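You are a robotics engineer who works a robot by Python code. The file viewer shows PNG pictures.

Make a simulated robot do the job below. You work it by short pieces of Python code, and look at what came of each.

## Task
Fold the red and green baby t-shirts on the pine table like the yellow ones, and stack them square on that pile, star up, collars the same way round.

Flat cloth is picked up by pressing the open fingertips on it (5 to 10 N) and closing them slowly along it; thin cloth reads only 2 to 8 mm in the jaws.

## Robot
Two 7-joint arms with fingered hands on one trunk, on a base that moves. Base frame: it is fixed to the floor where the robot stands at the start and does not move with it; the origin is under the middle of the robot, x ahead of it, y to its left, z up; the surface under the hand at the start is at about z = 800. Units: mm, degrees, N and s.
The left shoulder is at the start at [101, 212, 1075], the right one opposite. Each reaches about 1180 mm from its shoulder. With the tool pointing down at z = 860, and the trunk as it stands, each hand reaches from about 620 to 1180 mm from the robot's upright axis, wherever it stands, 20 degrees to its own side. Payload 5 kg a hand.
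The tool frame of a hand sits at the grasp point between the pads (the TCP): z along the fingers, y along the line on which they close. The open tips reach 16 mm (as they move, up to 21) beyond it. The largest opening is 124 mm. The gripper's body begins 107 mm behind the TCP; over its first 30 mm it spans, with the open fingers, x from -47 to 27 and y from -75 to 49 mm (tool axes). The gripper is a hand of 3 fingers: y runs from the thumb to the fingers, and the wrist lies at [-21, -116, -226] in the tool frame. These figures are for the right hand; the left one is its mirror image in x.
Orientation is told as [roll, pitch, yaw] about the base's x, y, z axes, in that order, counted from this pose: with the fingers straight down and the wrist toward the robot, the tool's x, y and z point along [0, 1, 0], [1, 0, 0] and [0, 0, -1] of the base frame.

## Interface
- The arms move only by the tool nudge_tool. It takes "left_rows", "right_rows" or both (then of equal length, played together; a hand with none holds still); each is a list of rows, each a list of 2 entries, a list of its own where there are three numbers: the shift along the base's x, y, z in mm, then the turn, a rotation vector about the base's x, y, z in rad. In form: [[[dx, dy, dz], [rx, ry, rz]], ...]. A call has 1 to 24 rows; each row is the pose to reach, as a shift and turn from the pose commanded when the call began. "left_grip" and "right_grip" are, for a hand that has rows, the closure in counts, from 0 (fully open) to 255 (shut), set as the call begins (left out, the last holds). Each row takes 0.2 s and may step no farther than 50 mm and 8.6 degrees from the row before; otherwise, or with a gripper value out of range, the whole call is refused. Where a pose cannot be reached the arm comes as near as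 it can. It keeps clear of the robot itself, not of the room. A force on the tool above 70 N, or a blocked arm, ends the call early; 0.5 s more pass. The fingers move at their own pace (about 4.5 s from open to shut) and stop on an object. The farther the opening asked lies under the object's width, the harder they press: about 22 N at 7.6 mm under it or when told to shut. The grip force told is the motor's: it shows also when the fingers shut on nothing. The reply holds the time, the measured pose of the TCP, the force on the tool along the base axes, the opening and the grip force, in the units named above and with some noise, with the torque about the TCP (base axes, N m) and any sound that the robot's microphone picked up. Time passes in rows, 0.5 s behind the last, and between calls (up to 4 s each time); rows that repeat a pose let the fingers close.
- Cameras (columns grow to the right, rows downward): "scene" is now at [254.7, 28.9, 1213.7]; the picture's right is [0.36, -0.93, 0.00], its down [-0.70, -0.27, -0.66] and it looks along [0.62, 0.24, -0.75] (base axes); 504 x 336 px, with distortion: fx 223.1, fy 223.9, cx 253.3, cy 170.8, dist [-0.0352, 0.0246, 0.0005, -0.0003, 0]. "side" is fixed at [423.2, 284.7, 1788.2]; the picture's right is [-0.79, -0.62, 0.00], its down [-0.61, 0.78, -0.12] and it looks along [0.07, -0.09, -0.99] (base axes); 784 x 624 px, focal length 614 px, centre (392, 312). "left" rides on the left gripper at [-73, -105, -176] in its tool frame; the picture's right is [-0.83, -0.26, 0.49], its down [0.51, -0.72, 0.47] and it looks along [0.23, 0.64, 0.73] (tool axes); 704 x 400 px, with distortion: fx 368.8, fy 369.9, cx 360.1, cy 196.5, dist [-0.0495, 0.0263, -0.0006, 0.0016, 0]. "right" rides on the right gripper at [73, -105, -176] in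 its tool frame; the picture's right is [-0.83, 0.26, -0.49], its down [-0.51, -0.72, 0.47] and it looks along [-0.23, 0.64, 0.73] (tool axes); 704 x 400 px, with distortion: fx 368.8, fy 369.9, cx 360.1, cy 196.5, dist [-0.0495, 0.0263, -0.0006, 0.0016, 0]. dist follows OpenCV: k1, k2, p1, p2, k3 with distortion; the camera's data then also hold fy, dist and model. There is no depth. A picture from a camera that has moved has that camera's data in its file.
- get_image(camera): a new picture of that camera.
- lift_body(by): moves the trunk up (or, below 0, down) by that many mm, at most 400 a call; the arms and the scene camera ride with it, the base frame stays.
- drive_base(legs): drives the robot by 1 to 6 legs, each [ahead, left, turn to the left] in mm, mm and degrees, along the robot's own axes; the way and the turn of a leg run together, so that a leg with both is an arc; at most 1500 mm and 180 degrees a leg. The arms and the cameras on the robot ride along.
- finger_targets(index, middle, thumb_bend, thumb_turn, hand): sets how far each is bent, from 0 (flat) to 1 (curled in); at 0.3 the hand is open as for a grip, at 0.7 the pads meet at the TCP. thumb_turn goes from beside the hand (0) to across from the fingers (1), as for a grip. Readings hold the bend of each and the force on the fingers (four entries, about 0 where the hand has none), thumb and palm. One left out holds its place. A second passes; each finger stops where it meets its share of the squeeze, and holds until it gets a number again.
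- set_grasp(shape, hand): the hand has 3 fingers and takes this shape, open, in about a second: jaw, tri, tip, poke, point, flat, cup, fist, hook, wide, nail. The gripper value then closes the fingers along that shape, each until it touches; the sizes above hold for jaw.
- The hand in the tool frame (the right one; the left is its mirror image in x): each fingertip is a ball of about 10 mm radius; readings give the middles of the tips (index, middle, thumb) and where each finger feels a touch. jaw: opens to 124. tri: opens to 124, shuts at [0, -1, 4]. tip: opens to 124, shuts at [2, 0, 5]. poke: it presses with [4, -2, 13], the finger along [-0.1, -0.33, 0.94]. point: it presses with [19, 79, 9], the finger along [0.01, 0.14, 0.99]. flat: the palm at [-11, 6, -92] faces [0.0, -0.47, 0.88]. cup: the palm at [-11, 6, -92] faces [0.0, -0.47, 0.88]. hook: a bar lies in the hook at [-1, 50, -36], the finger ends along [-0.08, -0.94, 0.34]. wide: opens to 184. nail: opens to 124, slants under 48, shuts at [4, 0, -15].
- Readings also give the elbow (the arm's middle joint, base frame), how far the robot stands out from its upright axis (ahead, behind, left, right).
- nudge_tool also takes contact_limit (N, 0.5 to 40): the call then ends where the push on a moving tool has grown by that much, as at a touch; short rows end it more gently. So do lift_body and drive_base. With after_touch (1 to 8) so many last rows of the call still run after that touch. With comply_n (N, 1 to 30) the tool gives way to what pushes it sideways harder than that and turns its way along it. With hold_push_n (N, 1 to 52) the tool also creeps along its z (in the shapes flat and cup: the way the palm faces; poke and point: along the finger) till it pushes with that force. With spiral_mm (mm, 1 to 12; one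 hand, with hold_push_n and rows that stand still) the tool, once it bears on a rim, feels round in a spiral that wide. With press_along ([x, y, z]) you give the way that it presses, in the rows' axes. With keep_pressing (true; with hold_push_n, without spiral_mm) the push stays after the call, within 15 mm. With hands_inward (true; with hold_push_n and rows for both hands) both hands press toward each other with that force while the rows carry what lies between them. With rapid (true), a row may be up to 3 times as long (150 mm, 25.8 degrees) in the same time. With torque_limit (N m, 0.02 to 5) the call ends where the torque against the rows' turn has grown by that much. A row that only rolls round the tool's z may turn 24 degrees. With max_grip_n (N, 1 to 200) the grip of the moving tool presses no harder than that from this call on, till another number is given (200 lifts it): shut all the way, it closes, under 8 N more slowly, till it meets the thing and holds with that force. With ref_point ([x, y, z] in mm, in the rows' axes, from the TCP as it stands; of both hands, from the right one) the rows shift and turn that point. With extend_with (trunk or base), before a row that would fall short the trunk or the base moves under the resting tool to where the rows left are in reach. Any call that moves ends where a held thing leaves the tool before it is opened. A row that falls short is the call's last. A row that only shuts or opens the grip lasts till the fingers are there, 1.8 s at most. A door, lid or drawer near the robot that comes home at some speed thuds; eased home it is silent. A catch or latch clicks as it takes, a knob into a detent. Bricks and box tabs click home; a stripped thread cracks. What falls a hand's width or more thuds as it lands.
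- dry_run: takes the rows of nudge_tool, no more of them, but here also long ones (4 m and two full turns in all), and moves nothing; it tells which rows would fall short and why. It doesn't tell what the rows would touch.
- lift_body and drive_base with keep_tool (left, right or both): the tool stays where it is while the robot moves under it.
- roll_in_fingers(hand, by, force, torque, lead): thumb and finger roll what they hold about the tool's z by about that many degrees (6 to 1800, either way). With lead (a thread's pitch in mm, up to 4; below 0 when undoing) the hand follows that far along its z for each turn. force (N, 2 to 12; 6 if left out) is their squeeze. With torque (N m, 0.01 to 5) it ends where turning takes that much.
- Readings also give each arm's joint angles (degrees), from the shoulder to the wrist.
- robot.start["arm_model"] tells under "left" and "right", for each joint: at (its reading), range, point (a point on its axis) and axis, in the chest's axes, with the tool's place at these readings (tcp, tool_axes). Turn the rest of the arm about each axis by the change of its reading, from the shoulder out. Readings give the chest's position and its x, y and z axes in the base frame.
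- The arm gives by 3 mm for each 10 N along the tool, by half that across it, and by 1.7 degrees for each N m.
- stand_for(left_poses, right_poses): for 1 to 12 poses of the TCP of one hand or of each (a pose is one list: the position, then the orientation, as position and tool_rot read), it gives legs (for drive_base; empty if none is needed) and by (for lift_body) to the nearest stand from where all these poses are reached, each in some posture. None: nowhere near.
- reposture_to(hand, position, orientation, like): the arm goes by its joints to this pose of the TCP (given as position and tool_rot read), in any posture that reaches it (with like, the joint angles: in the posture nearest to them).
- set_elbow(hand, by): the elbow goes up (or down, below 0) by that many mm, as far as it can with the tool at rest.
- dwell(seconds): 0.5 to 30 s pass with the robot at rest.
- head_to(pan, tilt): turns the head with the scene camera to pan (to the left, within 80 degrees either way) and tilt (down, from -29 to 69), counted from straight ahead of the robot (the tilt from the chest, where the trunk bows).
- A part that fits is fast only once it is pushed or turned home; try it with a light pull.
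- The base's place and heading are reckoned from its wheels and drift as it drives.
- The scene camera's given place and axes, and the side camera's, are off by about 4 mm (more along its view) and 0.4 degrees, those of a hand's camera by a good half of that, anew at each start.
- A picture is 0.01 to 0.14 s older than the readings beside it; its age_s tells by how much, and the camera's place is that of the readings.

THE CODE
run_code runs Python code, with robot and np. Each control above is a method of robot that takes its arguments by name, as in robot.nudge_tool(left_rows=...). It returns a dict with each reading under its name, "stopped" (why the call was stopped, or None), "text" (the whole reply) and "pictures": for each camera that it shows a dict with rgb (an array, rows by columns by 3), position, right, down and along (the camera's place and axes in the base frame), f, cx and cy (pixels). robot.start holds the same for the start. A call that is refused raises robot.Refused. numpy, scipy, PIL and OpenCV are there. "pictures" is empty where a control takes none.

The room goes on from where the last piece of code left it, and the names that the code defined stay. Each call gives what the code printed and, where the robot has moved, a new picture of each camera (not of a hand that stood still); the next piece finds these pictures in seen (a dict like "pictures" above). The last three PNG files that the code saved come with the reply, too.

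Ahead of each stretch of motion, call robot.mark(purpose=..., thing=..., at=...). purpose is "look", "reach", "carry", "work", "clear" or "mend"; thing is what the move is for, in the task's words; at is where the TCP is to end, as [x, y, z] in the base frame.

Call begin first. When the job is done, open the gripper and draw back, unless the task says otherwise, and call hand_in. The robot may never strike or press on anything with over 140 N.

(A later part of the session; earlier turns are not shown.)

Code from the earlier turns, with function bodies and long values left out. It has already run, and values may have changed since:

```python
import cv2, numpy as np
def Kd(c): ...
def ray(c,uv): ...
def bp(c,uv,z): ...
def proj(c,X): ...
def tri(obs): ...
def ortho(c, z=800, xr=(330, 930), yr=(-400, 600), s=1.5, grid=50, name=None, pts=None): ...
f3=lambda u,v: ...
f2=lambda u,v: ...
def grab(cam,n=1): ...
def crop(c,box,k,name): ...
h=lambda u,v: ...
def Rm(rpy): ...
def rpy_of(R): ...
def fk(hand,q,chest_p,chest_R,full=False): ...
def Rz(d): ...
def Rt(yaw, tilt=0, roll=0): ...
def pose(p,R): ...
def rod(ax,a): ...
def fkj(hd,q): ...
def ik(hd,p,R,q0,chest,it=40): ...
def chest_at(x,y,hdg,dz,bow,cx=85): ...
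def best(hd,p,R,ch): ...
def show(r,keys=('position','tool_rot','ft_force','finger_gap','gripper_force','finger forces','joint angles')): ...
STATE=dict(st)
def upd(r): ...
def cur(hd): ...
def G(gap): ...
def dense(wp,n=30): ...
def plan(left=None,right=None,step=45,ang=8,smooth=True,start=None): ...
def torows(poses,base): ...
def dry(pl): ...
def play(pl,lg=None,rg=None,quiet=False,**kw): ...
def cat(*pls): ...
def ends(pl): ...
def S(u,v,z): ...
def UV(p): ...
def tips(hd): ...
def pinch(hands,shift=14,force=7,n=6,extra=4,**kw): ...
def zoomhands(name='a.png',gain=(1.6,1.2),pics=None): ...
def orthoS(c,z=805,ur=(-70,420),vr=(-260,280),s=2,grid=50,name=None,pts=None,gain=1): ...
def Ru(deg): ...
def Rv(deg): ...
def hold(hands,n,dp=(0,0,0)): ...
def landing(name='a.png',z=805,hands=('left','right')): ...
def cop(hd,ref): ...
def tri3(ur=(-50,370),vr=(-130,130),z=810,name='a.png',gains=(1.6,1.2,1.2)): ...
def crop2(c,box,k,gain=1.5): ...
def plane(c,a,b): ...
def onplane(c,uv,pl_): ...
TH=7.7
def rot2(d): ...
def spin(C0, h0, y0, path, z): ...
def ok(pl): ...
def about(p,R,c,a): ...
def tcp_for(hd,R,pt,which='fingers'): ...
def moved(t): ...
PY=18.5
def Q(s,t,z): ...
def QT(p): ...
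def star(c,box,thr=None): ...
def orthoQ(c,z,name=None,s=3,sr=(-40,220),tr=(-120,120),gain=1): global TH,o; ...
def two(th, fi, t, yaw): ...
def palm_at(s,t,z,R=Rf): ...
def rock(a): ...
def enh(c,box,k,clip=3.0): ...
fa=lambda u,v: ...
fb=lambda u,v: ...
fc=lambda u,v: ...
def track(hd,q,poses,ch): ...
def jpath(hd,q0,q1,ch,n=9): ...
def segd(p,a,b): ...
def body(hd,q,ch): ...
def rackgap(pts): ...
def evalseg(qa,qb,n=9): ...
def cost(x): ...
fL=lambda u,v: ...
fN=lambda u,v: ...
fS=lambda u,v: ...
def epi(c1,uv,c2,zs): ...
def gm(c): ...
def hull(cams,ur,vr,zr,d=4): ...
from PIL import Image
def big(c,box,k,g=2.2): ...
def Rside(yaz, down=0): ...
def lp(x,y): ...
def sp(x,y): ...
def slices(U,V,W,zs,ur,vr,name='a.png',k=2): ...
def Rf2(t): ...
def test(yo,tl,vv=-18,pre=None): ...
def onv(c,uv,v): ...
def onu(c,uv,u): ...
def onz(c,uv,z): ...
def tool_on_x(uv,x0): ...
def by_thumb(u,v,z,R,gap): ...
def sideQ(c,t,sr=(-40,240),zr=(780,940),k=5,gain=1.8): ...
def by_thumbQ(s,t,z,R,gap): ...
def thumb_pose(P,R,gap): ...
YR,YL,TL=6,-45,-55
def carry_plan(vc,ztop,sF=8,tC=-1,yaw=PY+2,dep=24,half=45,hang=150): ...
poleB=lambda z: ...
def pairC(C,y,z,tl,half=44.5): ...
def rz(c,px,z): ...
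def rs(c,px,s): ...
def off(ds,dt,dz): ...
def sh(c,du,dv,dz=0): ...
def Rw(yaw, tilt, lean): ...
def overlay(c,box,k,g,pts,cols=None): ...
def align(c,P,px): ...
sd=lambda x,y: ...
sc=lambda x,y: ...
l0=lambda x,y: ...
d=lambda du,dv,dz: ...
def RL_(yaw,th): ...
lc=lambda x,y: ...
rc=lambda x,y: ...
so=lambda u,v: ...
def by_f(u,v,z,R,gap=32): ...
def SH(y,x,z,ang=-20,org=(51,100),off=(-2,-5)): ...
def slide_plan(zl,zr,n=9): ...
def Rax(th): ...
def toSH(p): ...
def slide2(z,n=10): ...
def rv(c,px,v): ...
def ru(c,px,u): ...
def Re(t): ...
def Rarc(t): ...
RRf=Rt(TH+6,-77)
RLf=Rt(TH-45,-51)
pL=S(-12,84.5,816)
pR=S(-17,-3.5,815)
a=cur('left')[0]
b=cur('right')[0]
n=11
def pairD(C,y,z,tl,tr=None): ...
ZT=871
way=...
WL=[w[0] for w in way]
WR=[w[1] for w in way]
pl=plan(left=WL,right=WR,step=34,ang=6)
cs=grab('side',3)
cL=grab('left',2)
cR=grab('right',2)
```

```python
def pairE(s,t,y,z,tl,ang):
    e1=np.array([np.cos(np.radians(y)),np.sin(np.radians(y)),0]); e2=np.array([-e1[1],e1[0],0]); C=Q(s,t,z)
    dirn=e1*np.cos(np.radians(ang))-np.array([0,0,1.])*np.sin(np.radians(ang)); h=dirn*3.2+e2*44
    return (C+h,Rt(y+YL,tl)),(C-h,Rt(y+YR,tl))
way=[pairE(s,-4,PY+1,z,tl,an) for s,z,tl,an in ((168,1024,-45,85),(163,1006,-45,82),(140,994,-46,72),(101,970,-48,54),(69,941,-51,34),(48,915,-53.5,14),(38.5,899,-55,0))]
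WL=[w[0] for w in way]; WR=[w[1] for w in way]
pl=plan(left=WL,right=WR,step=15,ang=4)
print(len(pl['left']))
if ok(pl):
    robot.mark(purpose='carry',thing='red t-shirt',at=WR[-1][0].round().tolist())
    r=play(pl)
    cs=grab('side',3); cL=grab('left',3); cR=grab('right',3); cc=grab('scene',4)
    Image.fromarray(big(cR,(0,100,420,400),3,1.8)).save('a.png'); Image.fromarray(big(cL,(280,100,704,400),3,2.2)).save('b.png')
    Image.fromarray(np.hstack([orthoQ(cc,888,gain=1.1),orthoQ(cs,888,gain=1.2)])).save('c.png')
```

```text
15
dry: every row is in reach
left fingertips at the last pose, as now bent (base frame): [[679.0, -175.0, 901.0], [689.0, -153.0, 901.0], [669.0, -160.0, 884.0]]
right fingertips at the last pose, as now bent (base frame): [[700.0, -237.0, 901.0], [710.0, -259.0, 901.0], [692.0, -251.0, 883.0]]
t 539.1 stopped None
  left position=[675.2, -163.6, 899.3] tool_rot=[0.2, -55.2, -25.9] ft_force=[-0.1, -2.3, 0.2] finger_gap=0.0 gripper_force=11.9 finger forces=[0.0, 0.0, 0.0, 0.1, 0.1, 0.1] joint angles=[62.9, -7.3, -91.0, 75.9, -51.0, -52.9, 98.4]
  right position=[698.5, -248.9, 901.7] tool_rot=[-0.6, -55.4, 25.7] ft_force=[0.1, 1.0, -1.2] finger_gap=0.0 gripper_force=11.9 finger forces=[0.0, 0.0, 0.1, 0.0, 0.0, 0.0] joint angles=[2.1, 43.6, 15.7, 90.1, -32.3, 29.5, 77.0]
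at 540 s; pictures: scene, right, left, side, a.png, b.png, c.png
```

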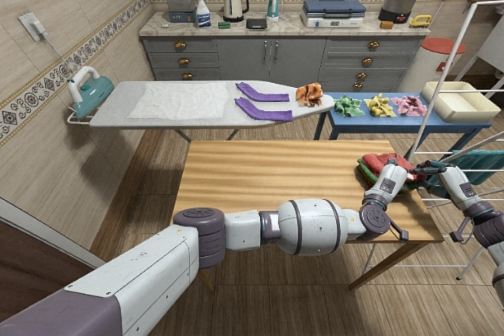

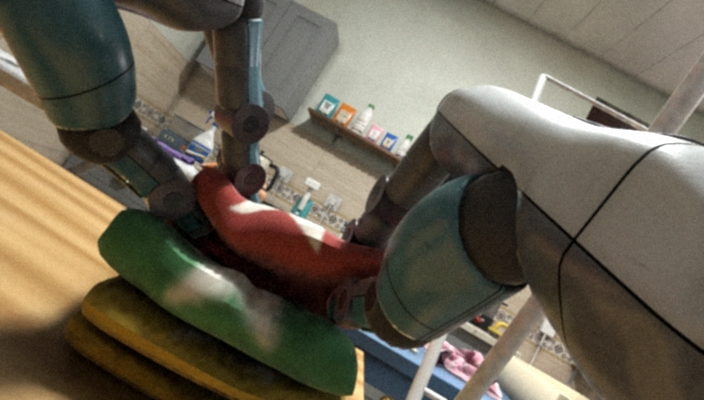

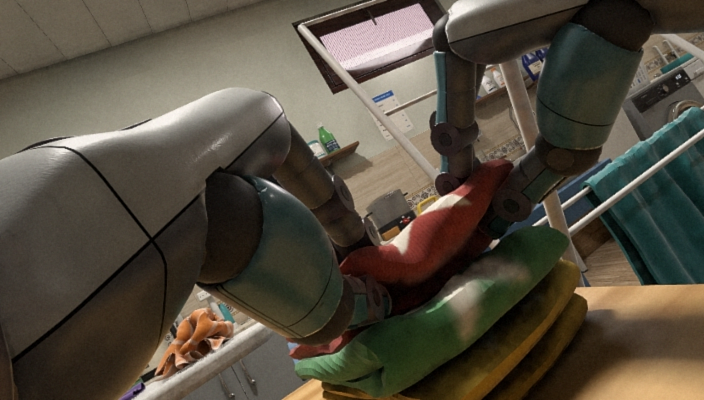

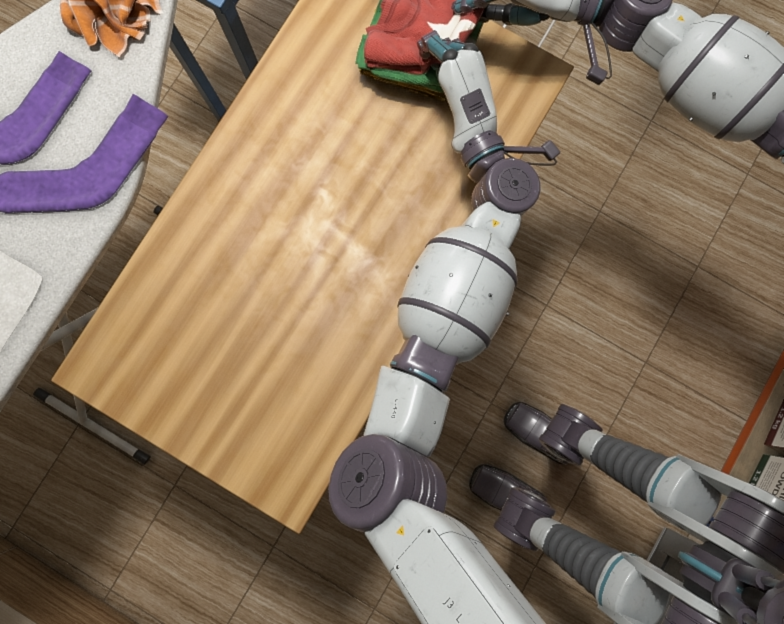

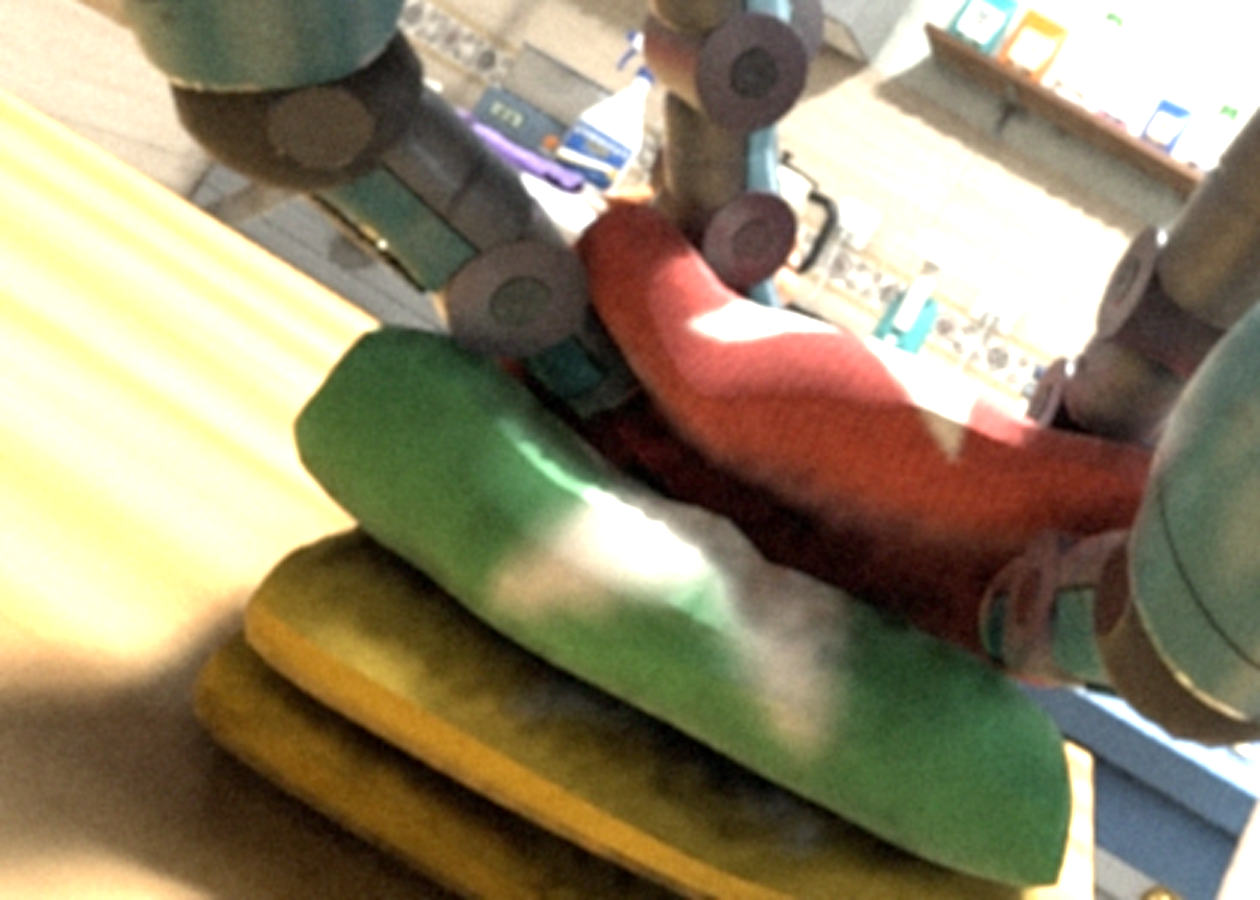

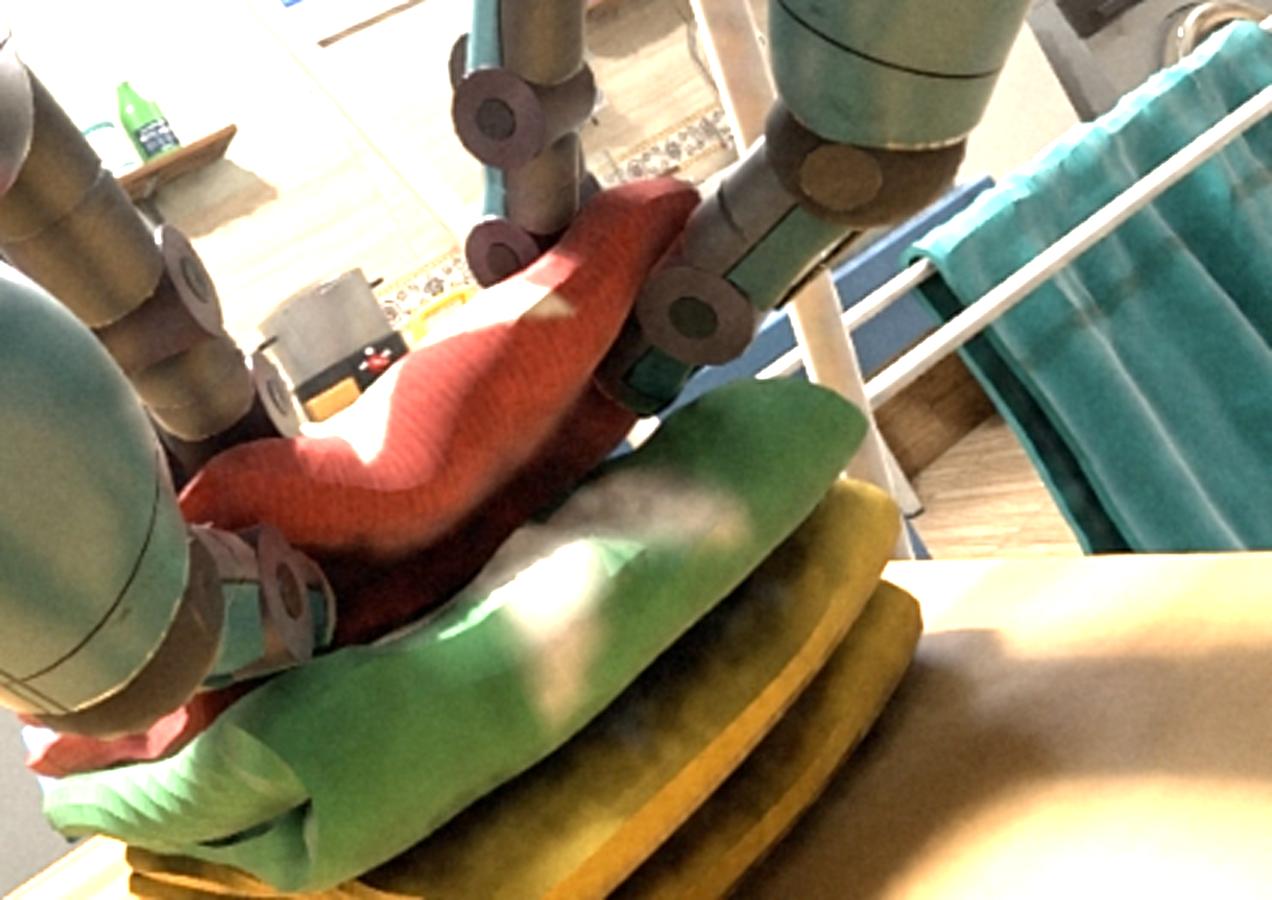

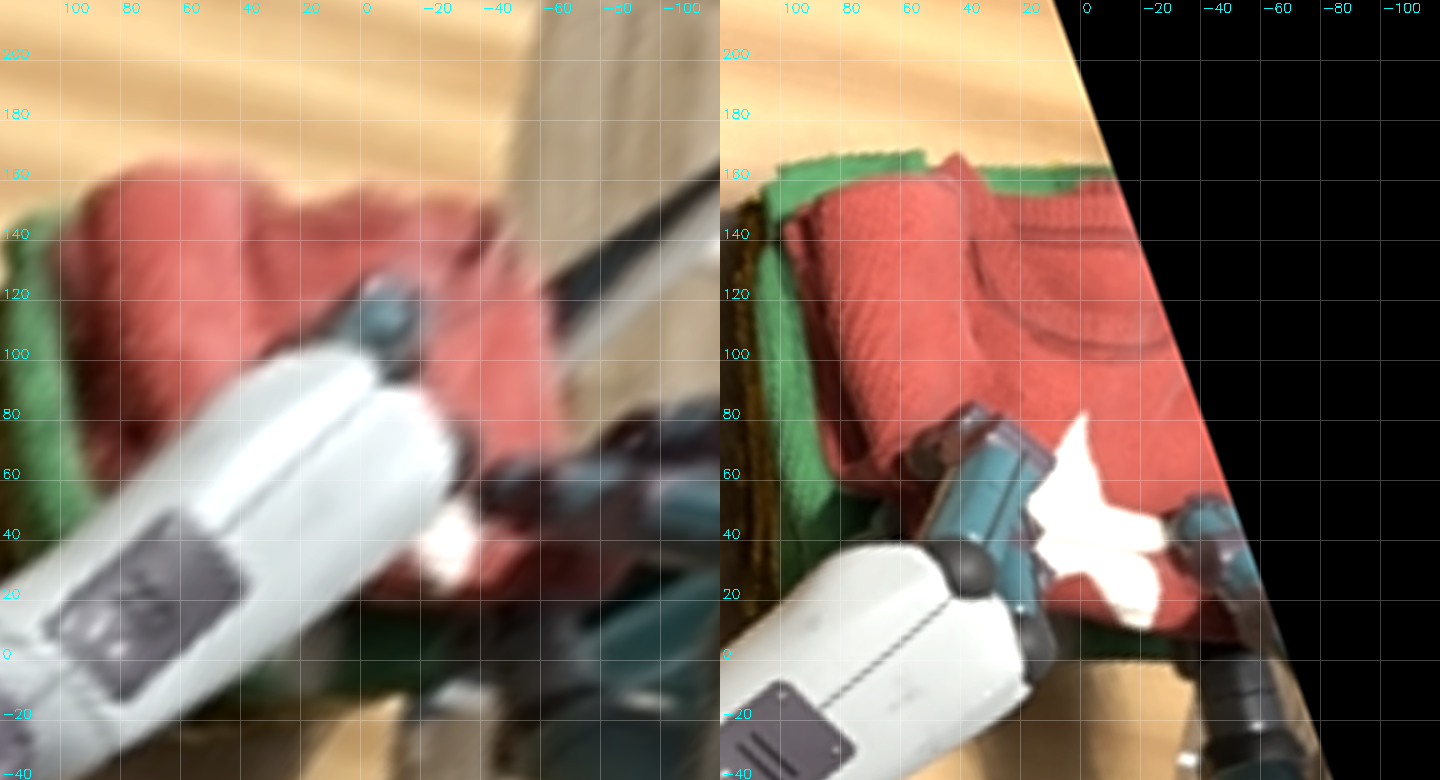

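```python
a,Ra=cur('left'); b,Rb=cur('right')
print(a,b,QT(a),QT(b))
print(G(44))
```

```text
[ 675.2 -163.6  899.3] [ 698.5 -248.9  901.7] [41.15553911 40.43045388] [ 36.18539308 -47.8547524 ]
165
at 540 s; pictures: none, as the robot has not moved
```

```python
a,Ra=cur('left'); b,Rb=cur('right')
seq=[(0,0,6),(0,0,9),(0,0,11),(0,0,13),(0,0,14.5),(0,0,15),(0,0,15),(0,0,15),(-3,4,15),(-8,11,15),(-14,19,15),(-21,27,15),(-29,35,15),(-40,44,17),(-55,54,24),(-72,62,38)]
pl={'left':[(a+off(s,t,z+1),Ra) for s,t,z in seq],'right':[(b+off(s,-min(t,35),z-1 if z>7 else z),Rb) for s,t,z in seq]}
robot.mark(purpose='clear',thing='red t-shirt',at=[float(x) for x in pl['left'][-1][0]])
if ok(pl):
    r=play(pl,G(44),G(44))
else: print(dry(pl)['text'])
```

```text
dry: every row is in reach
left fingertips at the last pose, as now bent (base frame): [[591.0, -139.0, 941.0], [601.0, -117.0, 940.0], [581.0, -124.0, 923.0]]
right fingertips at the last pose, as now bent (base frame): [[643.0, -293.0, 938.0], [653.0, -315.0, 938.0], [634.0, -307.0, 920.0]]
t 543.4 stopped None
  left position=[586.4, -126.8, 937.4] tool_rot=[0.0, -55.1, -25.7] ft_force=[-0.1, -1.0, 0.1] finger_gap=43.0 gripper_force=0.1 finger forces=[0.0, 0.1, 0.0, 0.0, 0.0, 0.0] joint angles=[60.9, -0.5, -92.5, 94.8, -47.8, -62.1, 88.7]
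  right position=[640.4, -304.3, 938.2] tool_rot=[-0.5, -55.2, 25.7] ft_force=[0.0, -0.6, -1.1] finger_gap=43.5 gripper_force=0.1 finger forces=[0.1, 0.0, 0.0, 0.0, 0.0, 0.0] joint angles=[-8.6, 45.8, 26.1, 93.8, -29.3, 33.1, 79.1]
at 543 s; pictures: scene, right, left, side
```

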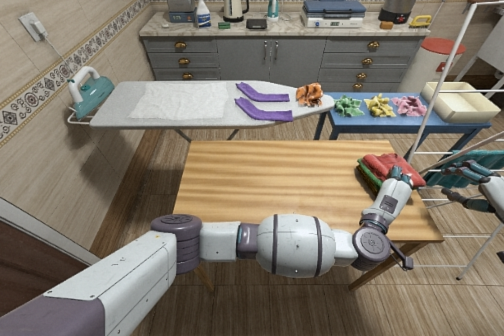

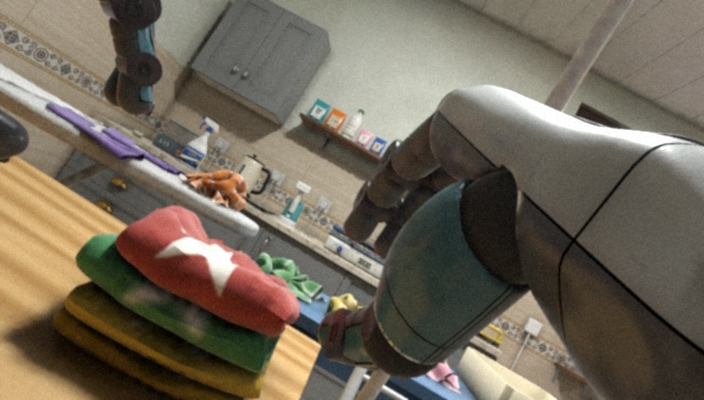

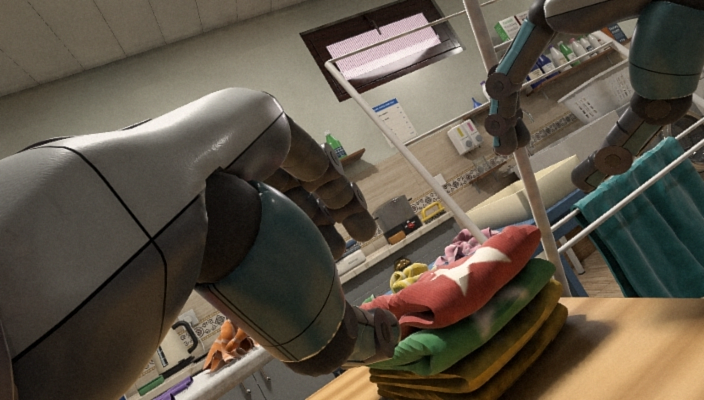

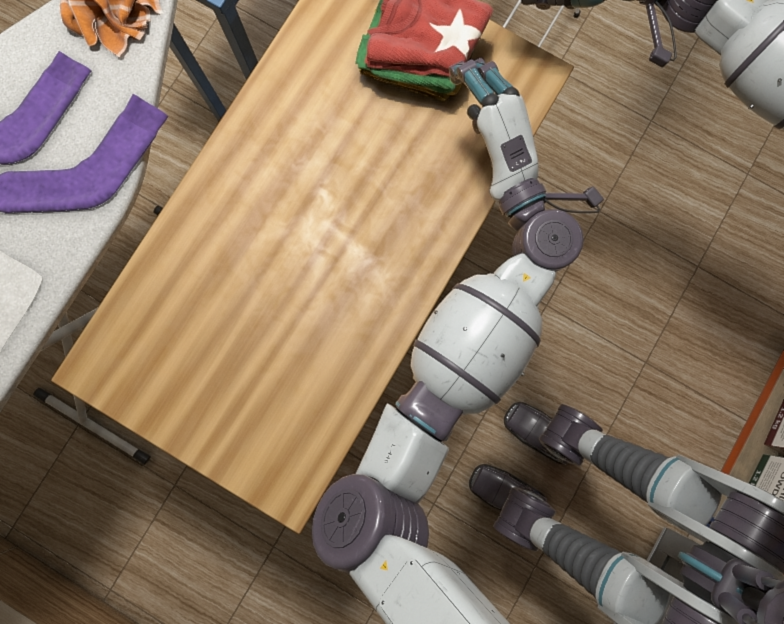

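```python
cs=grab('side',4); cl=grab('left',4); cr=grab('right',4); cc=grab('scene',4)
A=big(cr,(30,180,350,400),3,1.3); B=big(cl,(320,180,640,400),3,1.9)
Image.fromarray(np.vstack([A,B])).save('a.png')
orthoQ(cs,890,'b.png')
Image.fromarray(big(cs,(330,0,530,130),5,1.15)).save('c.png')
```

```text
at 543 s; pictures: a.png, b.png, c.png
```

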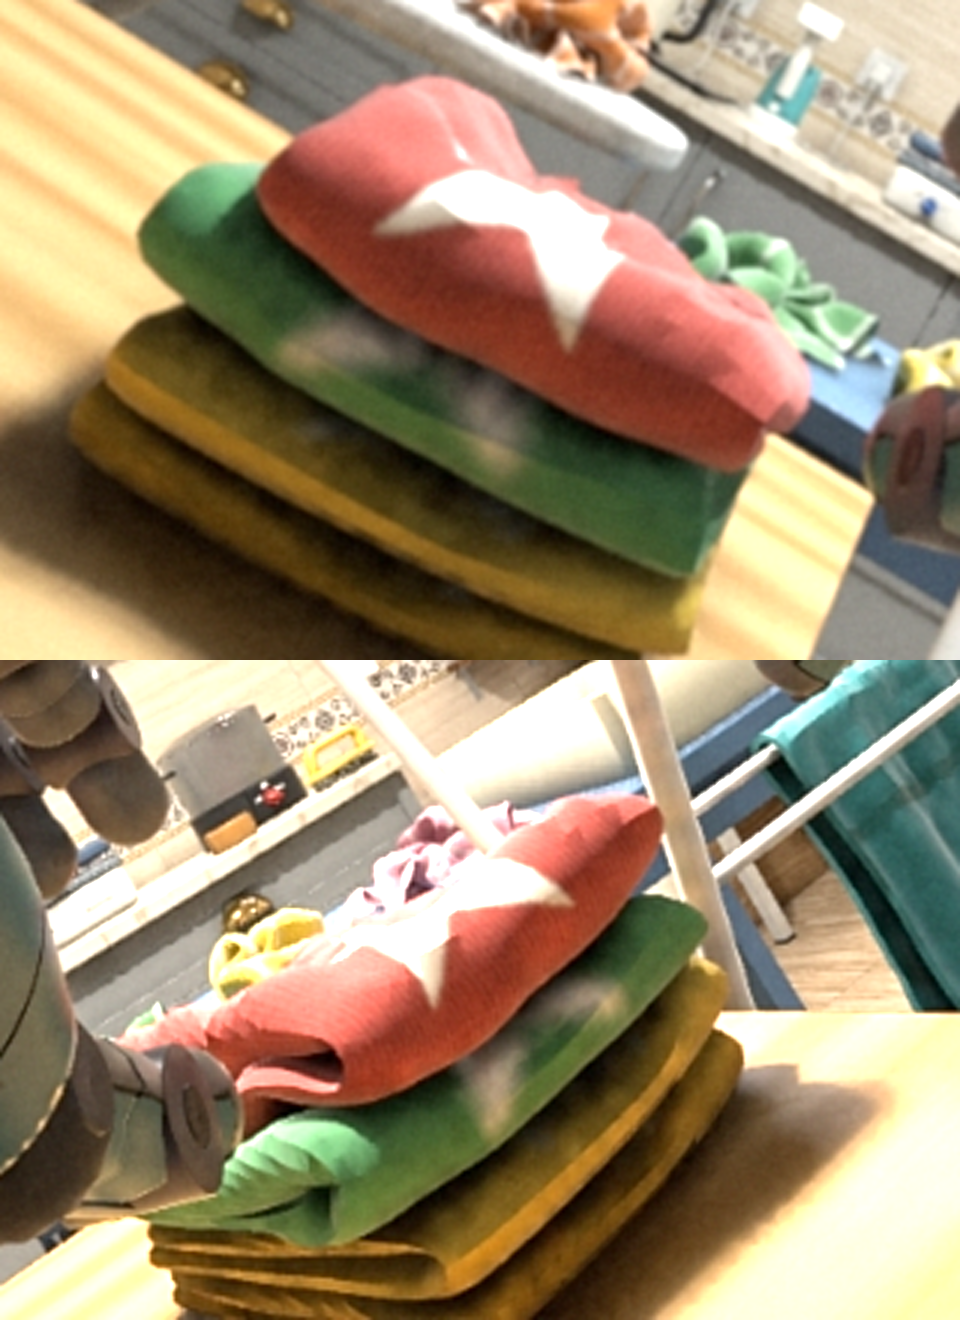

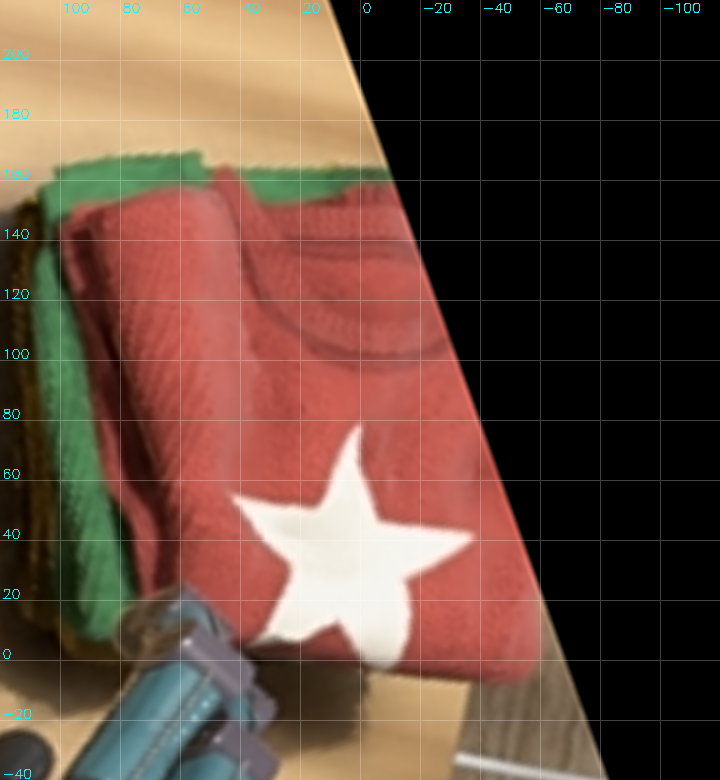

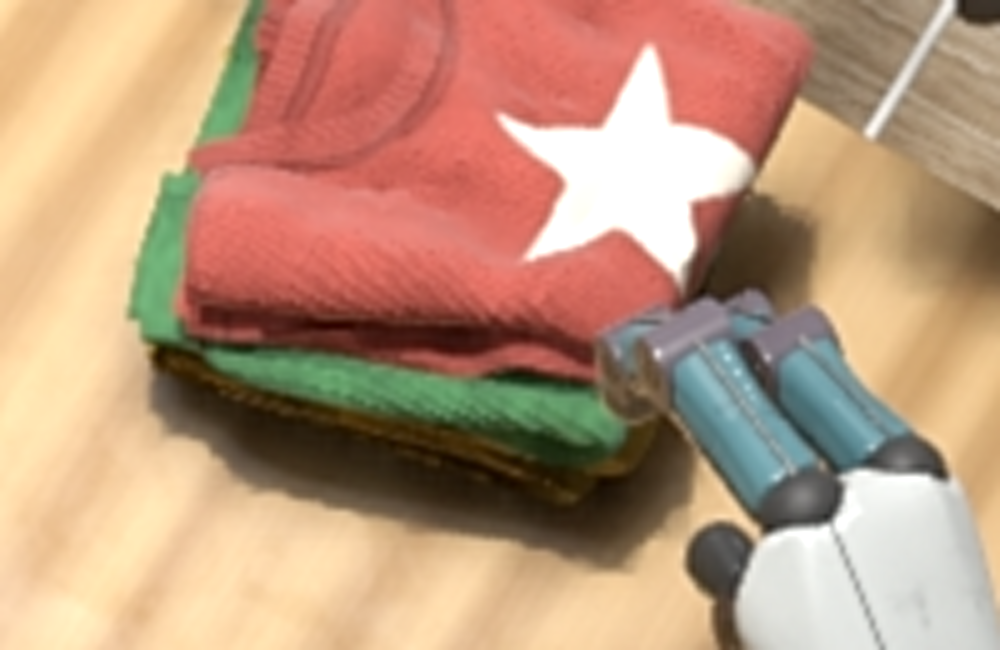

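```python
a,Ra=cur('left'); b,Rb=cur('right')
pl=plan(left=[(a+off(-55,100,45),Ra)],right=[(b+off(-85,20,35),Rb)],step=16)
P0=np.array([880,-387,700.]);P1=np.array([630,-413,1310.])
def dp(x):
    dd=(P1-P0)/np.linalg.norm(P1-P0); return np.linalg.norm(np.cross(x-P0,dd))
for p,R in [(b,Rb),pl['right'][-1]]:
    for nm,q in (('tcp',[0,0,0]),('wrist',[-21,-116,-226]),('cam',[73,-105,-176]),('fing',[0,91,0])):
        x=p+R@np.array(q,float); print(nm,x.round(),round(dp(x)))
print(len(pl['left']),dry(pl)['text'])
print(STATE.get('right_elbow'),STATE.get('left_elbow'))
```

```text
tcp [ 640. -304.  938.] 162
wrist [ 422. -431.  972.] 322
cam [ 424. -326.  952.] 335
fing [ 687. -282. 1013.] 134
tcp [ 553. -312.  973.] 218
wrist [ 335. -439. 1007.] 389
cam [ 337. -334.  987.] 400
fing [ 600. -290. 1048.] 171
dry: every row is in reach
left fingertips at the last pose, as now bent (base frame): [[519.0, -67.0, 1007.0], [529.0, -44.0, 1006.0], [488.0, -42.0, 954.0]]
right fingertips at the last pose, as now bent (base frame): [[569.0, -295.0, 996.0], [579.0, -317.0, 995.0], [539.0, -319.0, 943.0]]
8 every row is in reach
left fingertips at the last pose, as now bent (base frame): [[519.0, -67.0, 1007.0], [529.0, -44.0, 1006.0], [488.0, -42.0, 954.0]]
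right fingertips at the last pose, as now bent (base frame): [[569.0, -295.0, 996.0], [579.0, -317.0, 995.0], [539.0, -319.0, 943.0]]
[-10.2, -347.2, 1025.1] [328.1, 441.8, 980.9]
at 543 s; pictures: scene, side
```

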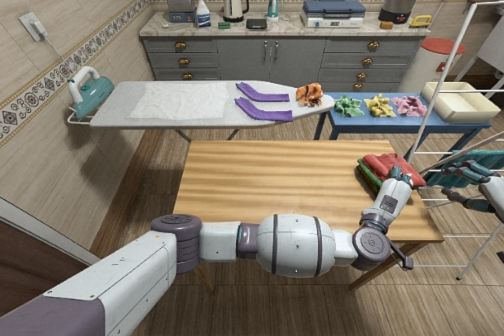

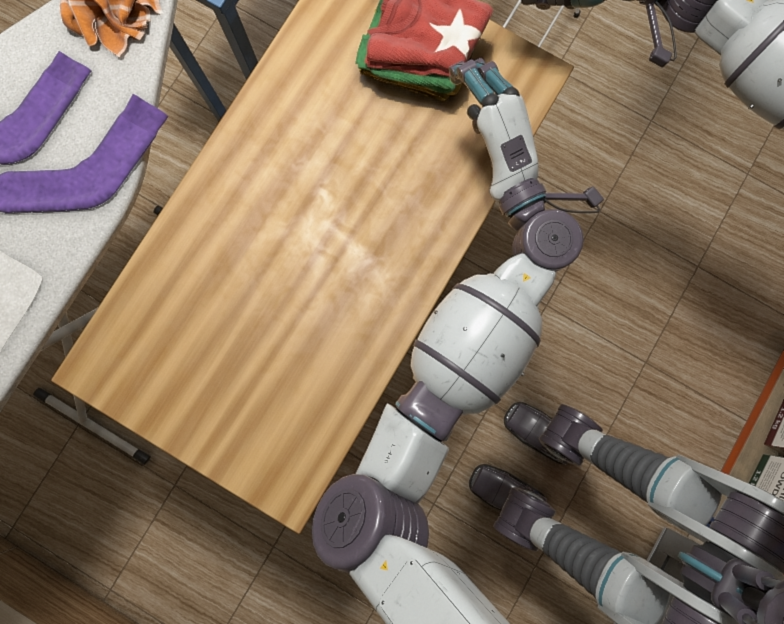

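```python
robot.mark(purpose='clear',thing='pile of t-shirts',at=[float(x) for x in pl['left'][-1][0]])
r=play(pl,0,0)
cs=grab('side',4); cl=grab('left',4); cr=grab('right',4); cc=grab('scene',6)
Image.fromarray(big(cc,(335,130,455,220),8,1.15)).save('a.png')
orthoQ(cs,892,'b.png')
```

```text
t 545.5 stopped None
  left position=[502.4, -49.1, 983.0] tool_rot=[-0.1, -55.2, -25.6] ft_force=[-0.2, -0.6, 0.0] finger_gap=117.0 gripper_force=0.0 finger forces=[0.0, 0.0, 0.0, 0.1, 0.0, 0.0] joint angles=[59.3, 8.9, -94.2, 114.9, -47.1, -70.3, 81.0]
  right position=[553.5, -312.6, 972.7] tool_rot=[-0.4, -55.3, 25.6] ft_force=[0.1, -0.7, -1.0] finger_gap=118.0 gripper_force=0.0 finger forces=[0.0, 0.0, 0.0, 0.0, 0.1, 0.1] joint angles=[-22.8, 42.4, 37.8, 103.5, -27.8, 34.5, 80.8]
at 548 s; pictures: scene, right, left, side, a.png, b.png
```

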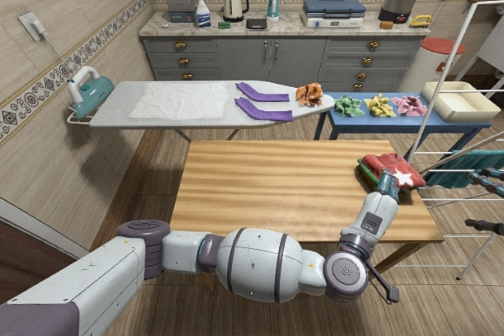

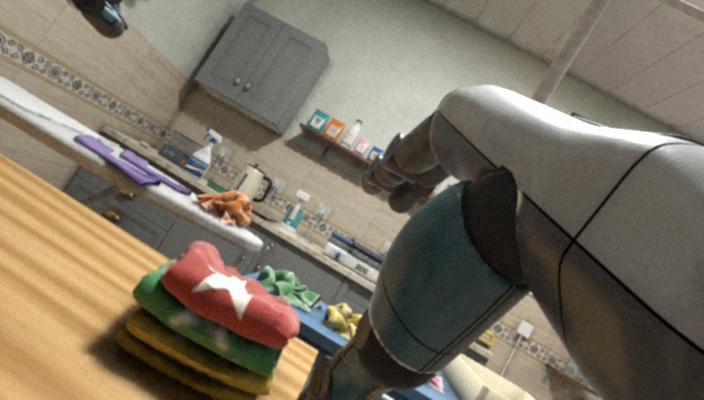

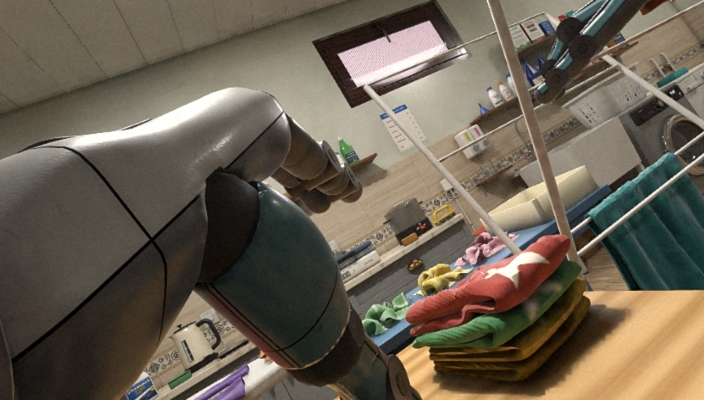

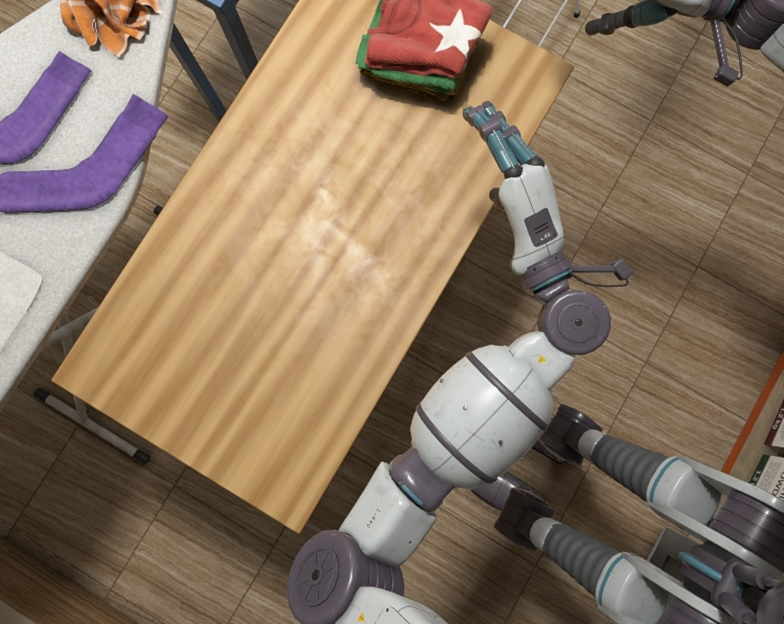

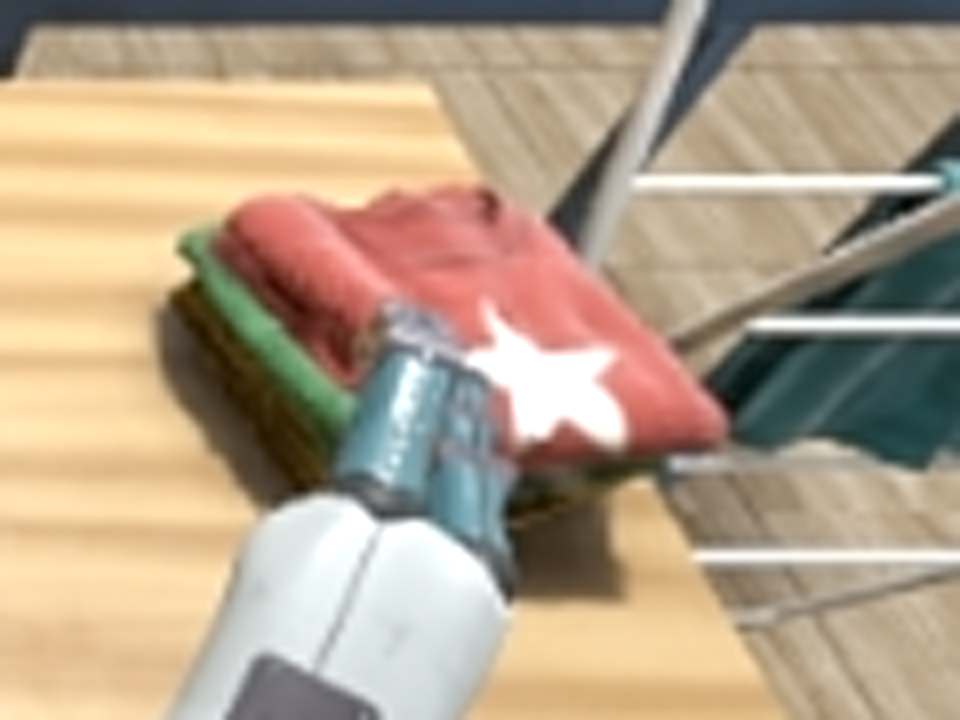

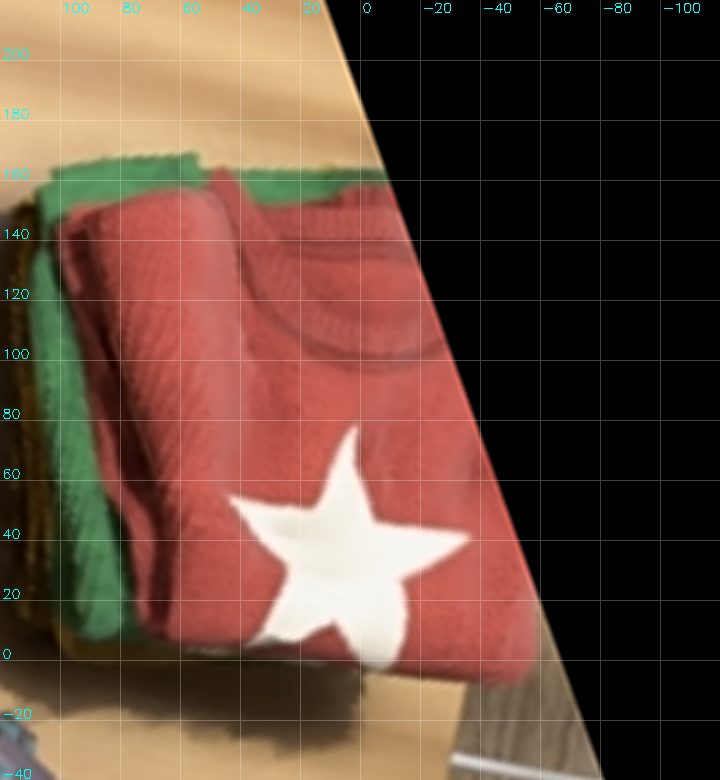

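```python
A=big(cr,(100,220,320,400),4,1.3); B=big(cl,(390,220,610,400),4,1.9)
Image.fromarray(np.vstack([A,B])).save('a.png')
Image.fromarray(big(cs,(340,0,520,120),5,1.1)).save('c.png')
```

```text
at 548 s; pictures: a.png, c.png
```

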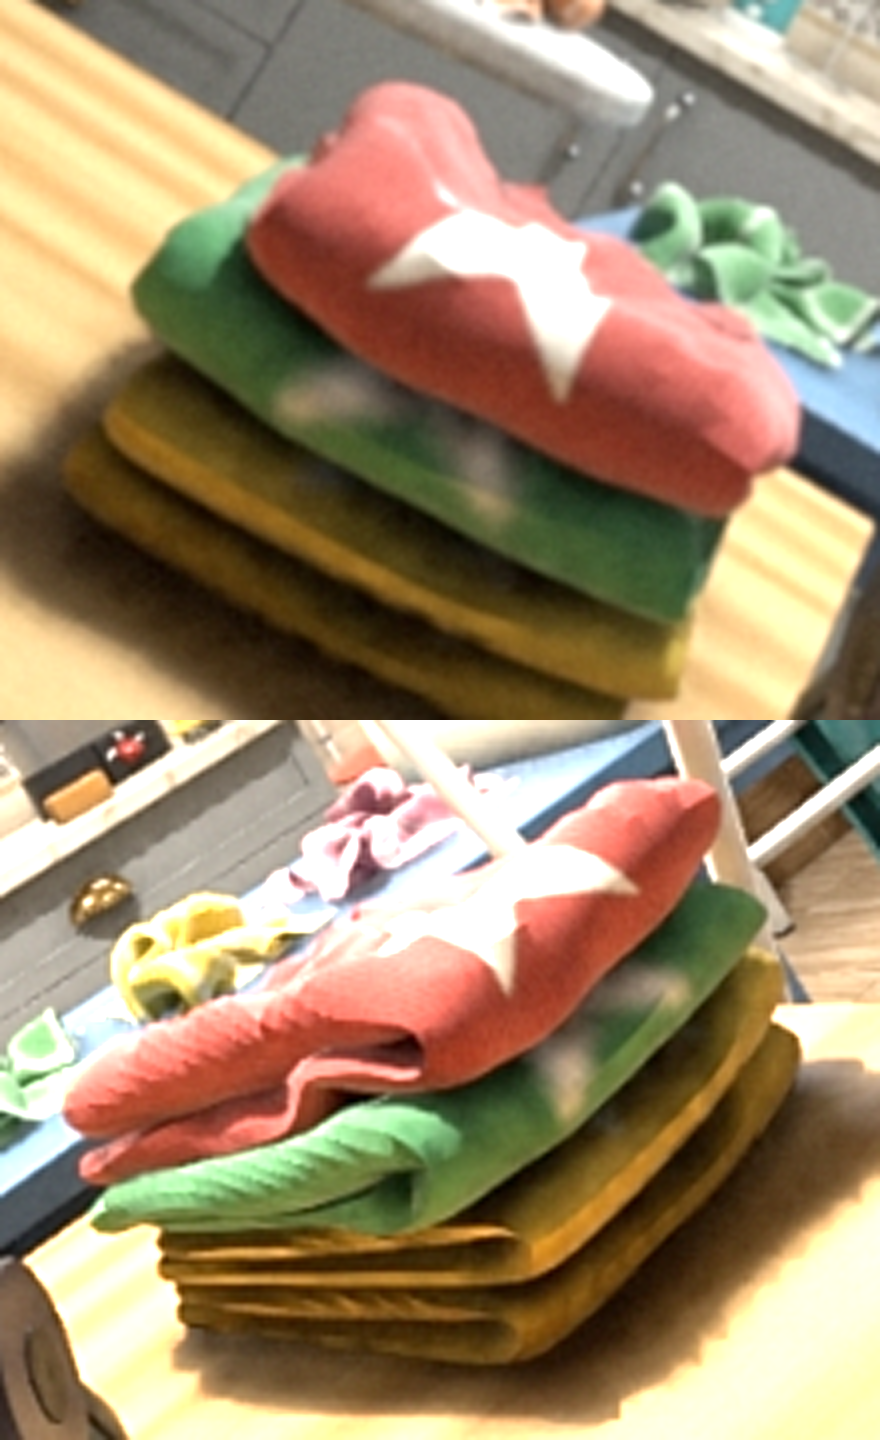

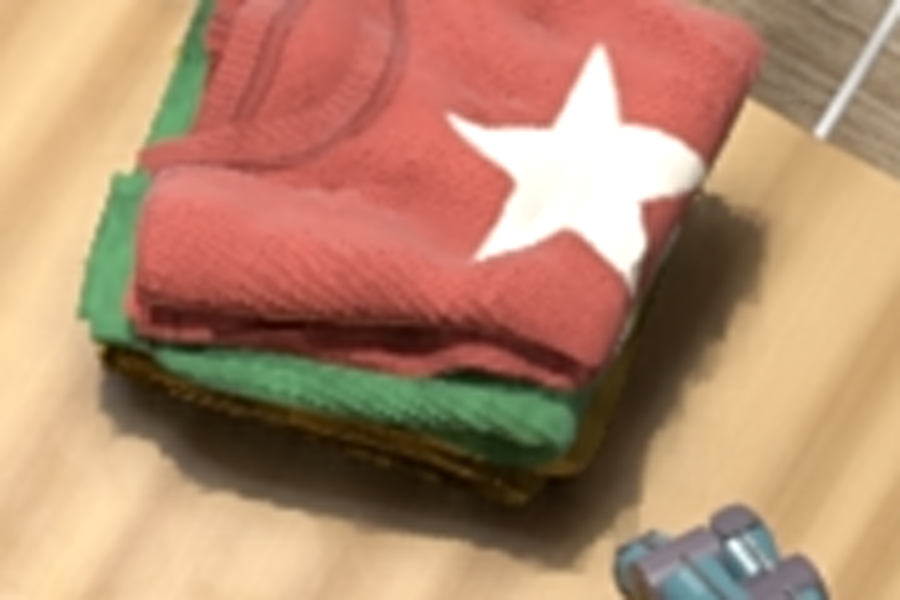

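```python
R_=lambda x,y:(cr,(100+x/4-.5,220+y/4-.5)); L_=lambda x,y:(cl,(390+x/4-.5,220+(y-720)/4-.5)); S_=lambda x,y:(cs,(340+x/5-.5,y/5-.5))
pts={'red star L leg':[R_(368,287),L_(508,996)],'red star R leg':[R_(560,405),L_(640,892)],
'red fold L':[R_(250,240),L_(425,1055),S_(598,372)],'red fold R':[R_(790,455),L_(718,800),S_(762,45)],
'red shoulder L':[L_(66,1110),S_(140,295)],
'green fold L':[R_(135,295),L_(415,1195),S_(572,445)],'green fold R':[R_(688,618),L_(765,915)],'green shoulder L':[L_(92,1220),S_(80,315)],
'yellow top fold L':[R_(105,420),L_(530,1260)],'yellow top fold R':[R_(685,670),L_(780,975)],'yellow low fold L':[R_(65,470),L_(518,1335)]}
for k,v in pts.items():
    X,res=tri(v); print(k,QT(X).round(),X[2],res)
```

```text
red star L leg [-11.  31.] 883.8 [0.5 0.5]
red star R leg [-22. -16.] 885.1 [0.5 0.5]
red fold L [ 4. 56.] 878.7 [4.  6.  4.2]
red fold R [-11. -62.] 889.3 [5.2 7.7 7.9]
red shoulder L [148.  77.] 884.3 [8.4 8.4]
green fold L [ 8. 72.] 855.1 [2.9 2.2 1.4]
green fold R [-15. -61.] 855.8 [0.4 0.4]
green shoulder L [174.  72.] 844.3 [5.8 5.8]
yellow top fold L [-6. 63.] 833.9 [0.5 0.5]
yellow top fold R [ -3. -68.] 838.0 [3.1 3.1]
yellow low fold L [ 6. 67.] 816.1 [1.1 1.1]
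at 548 s; pictures: none, as the robot has not moved
```

Request:
hand_in()

```text
Handed in.
```

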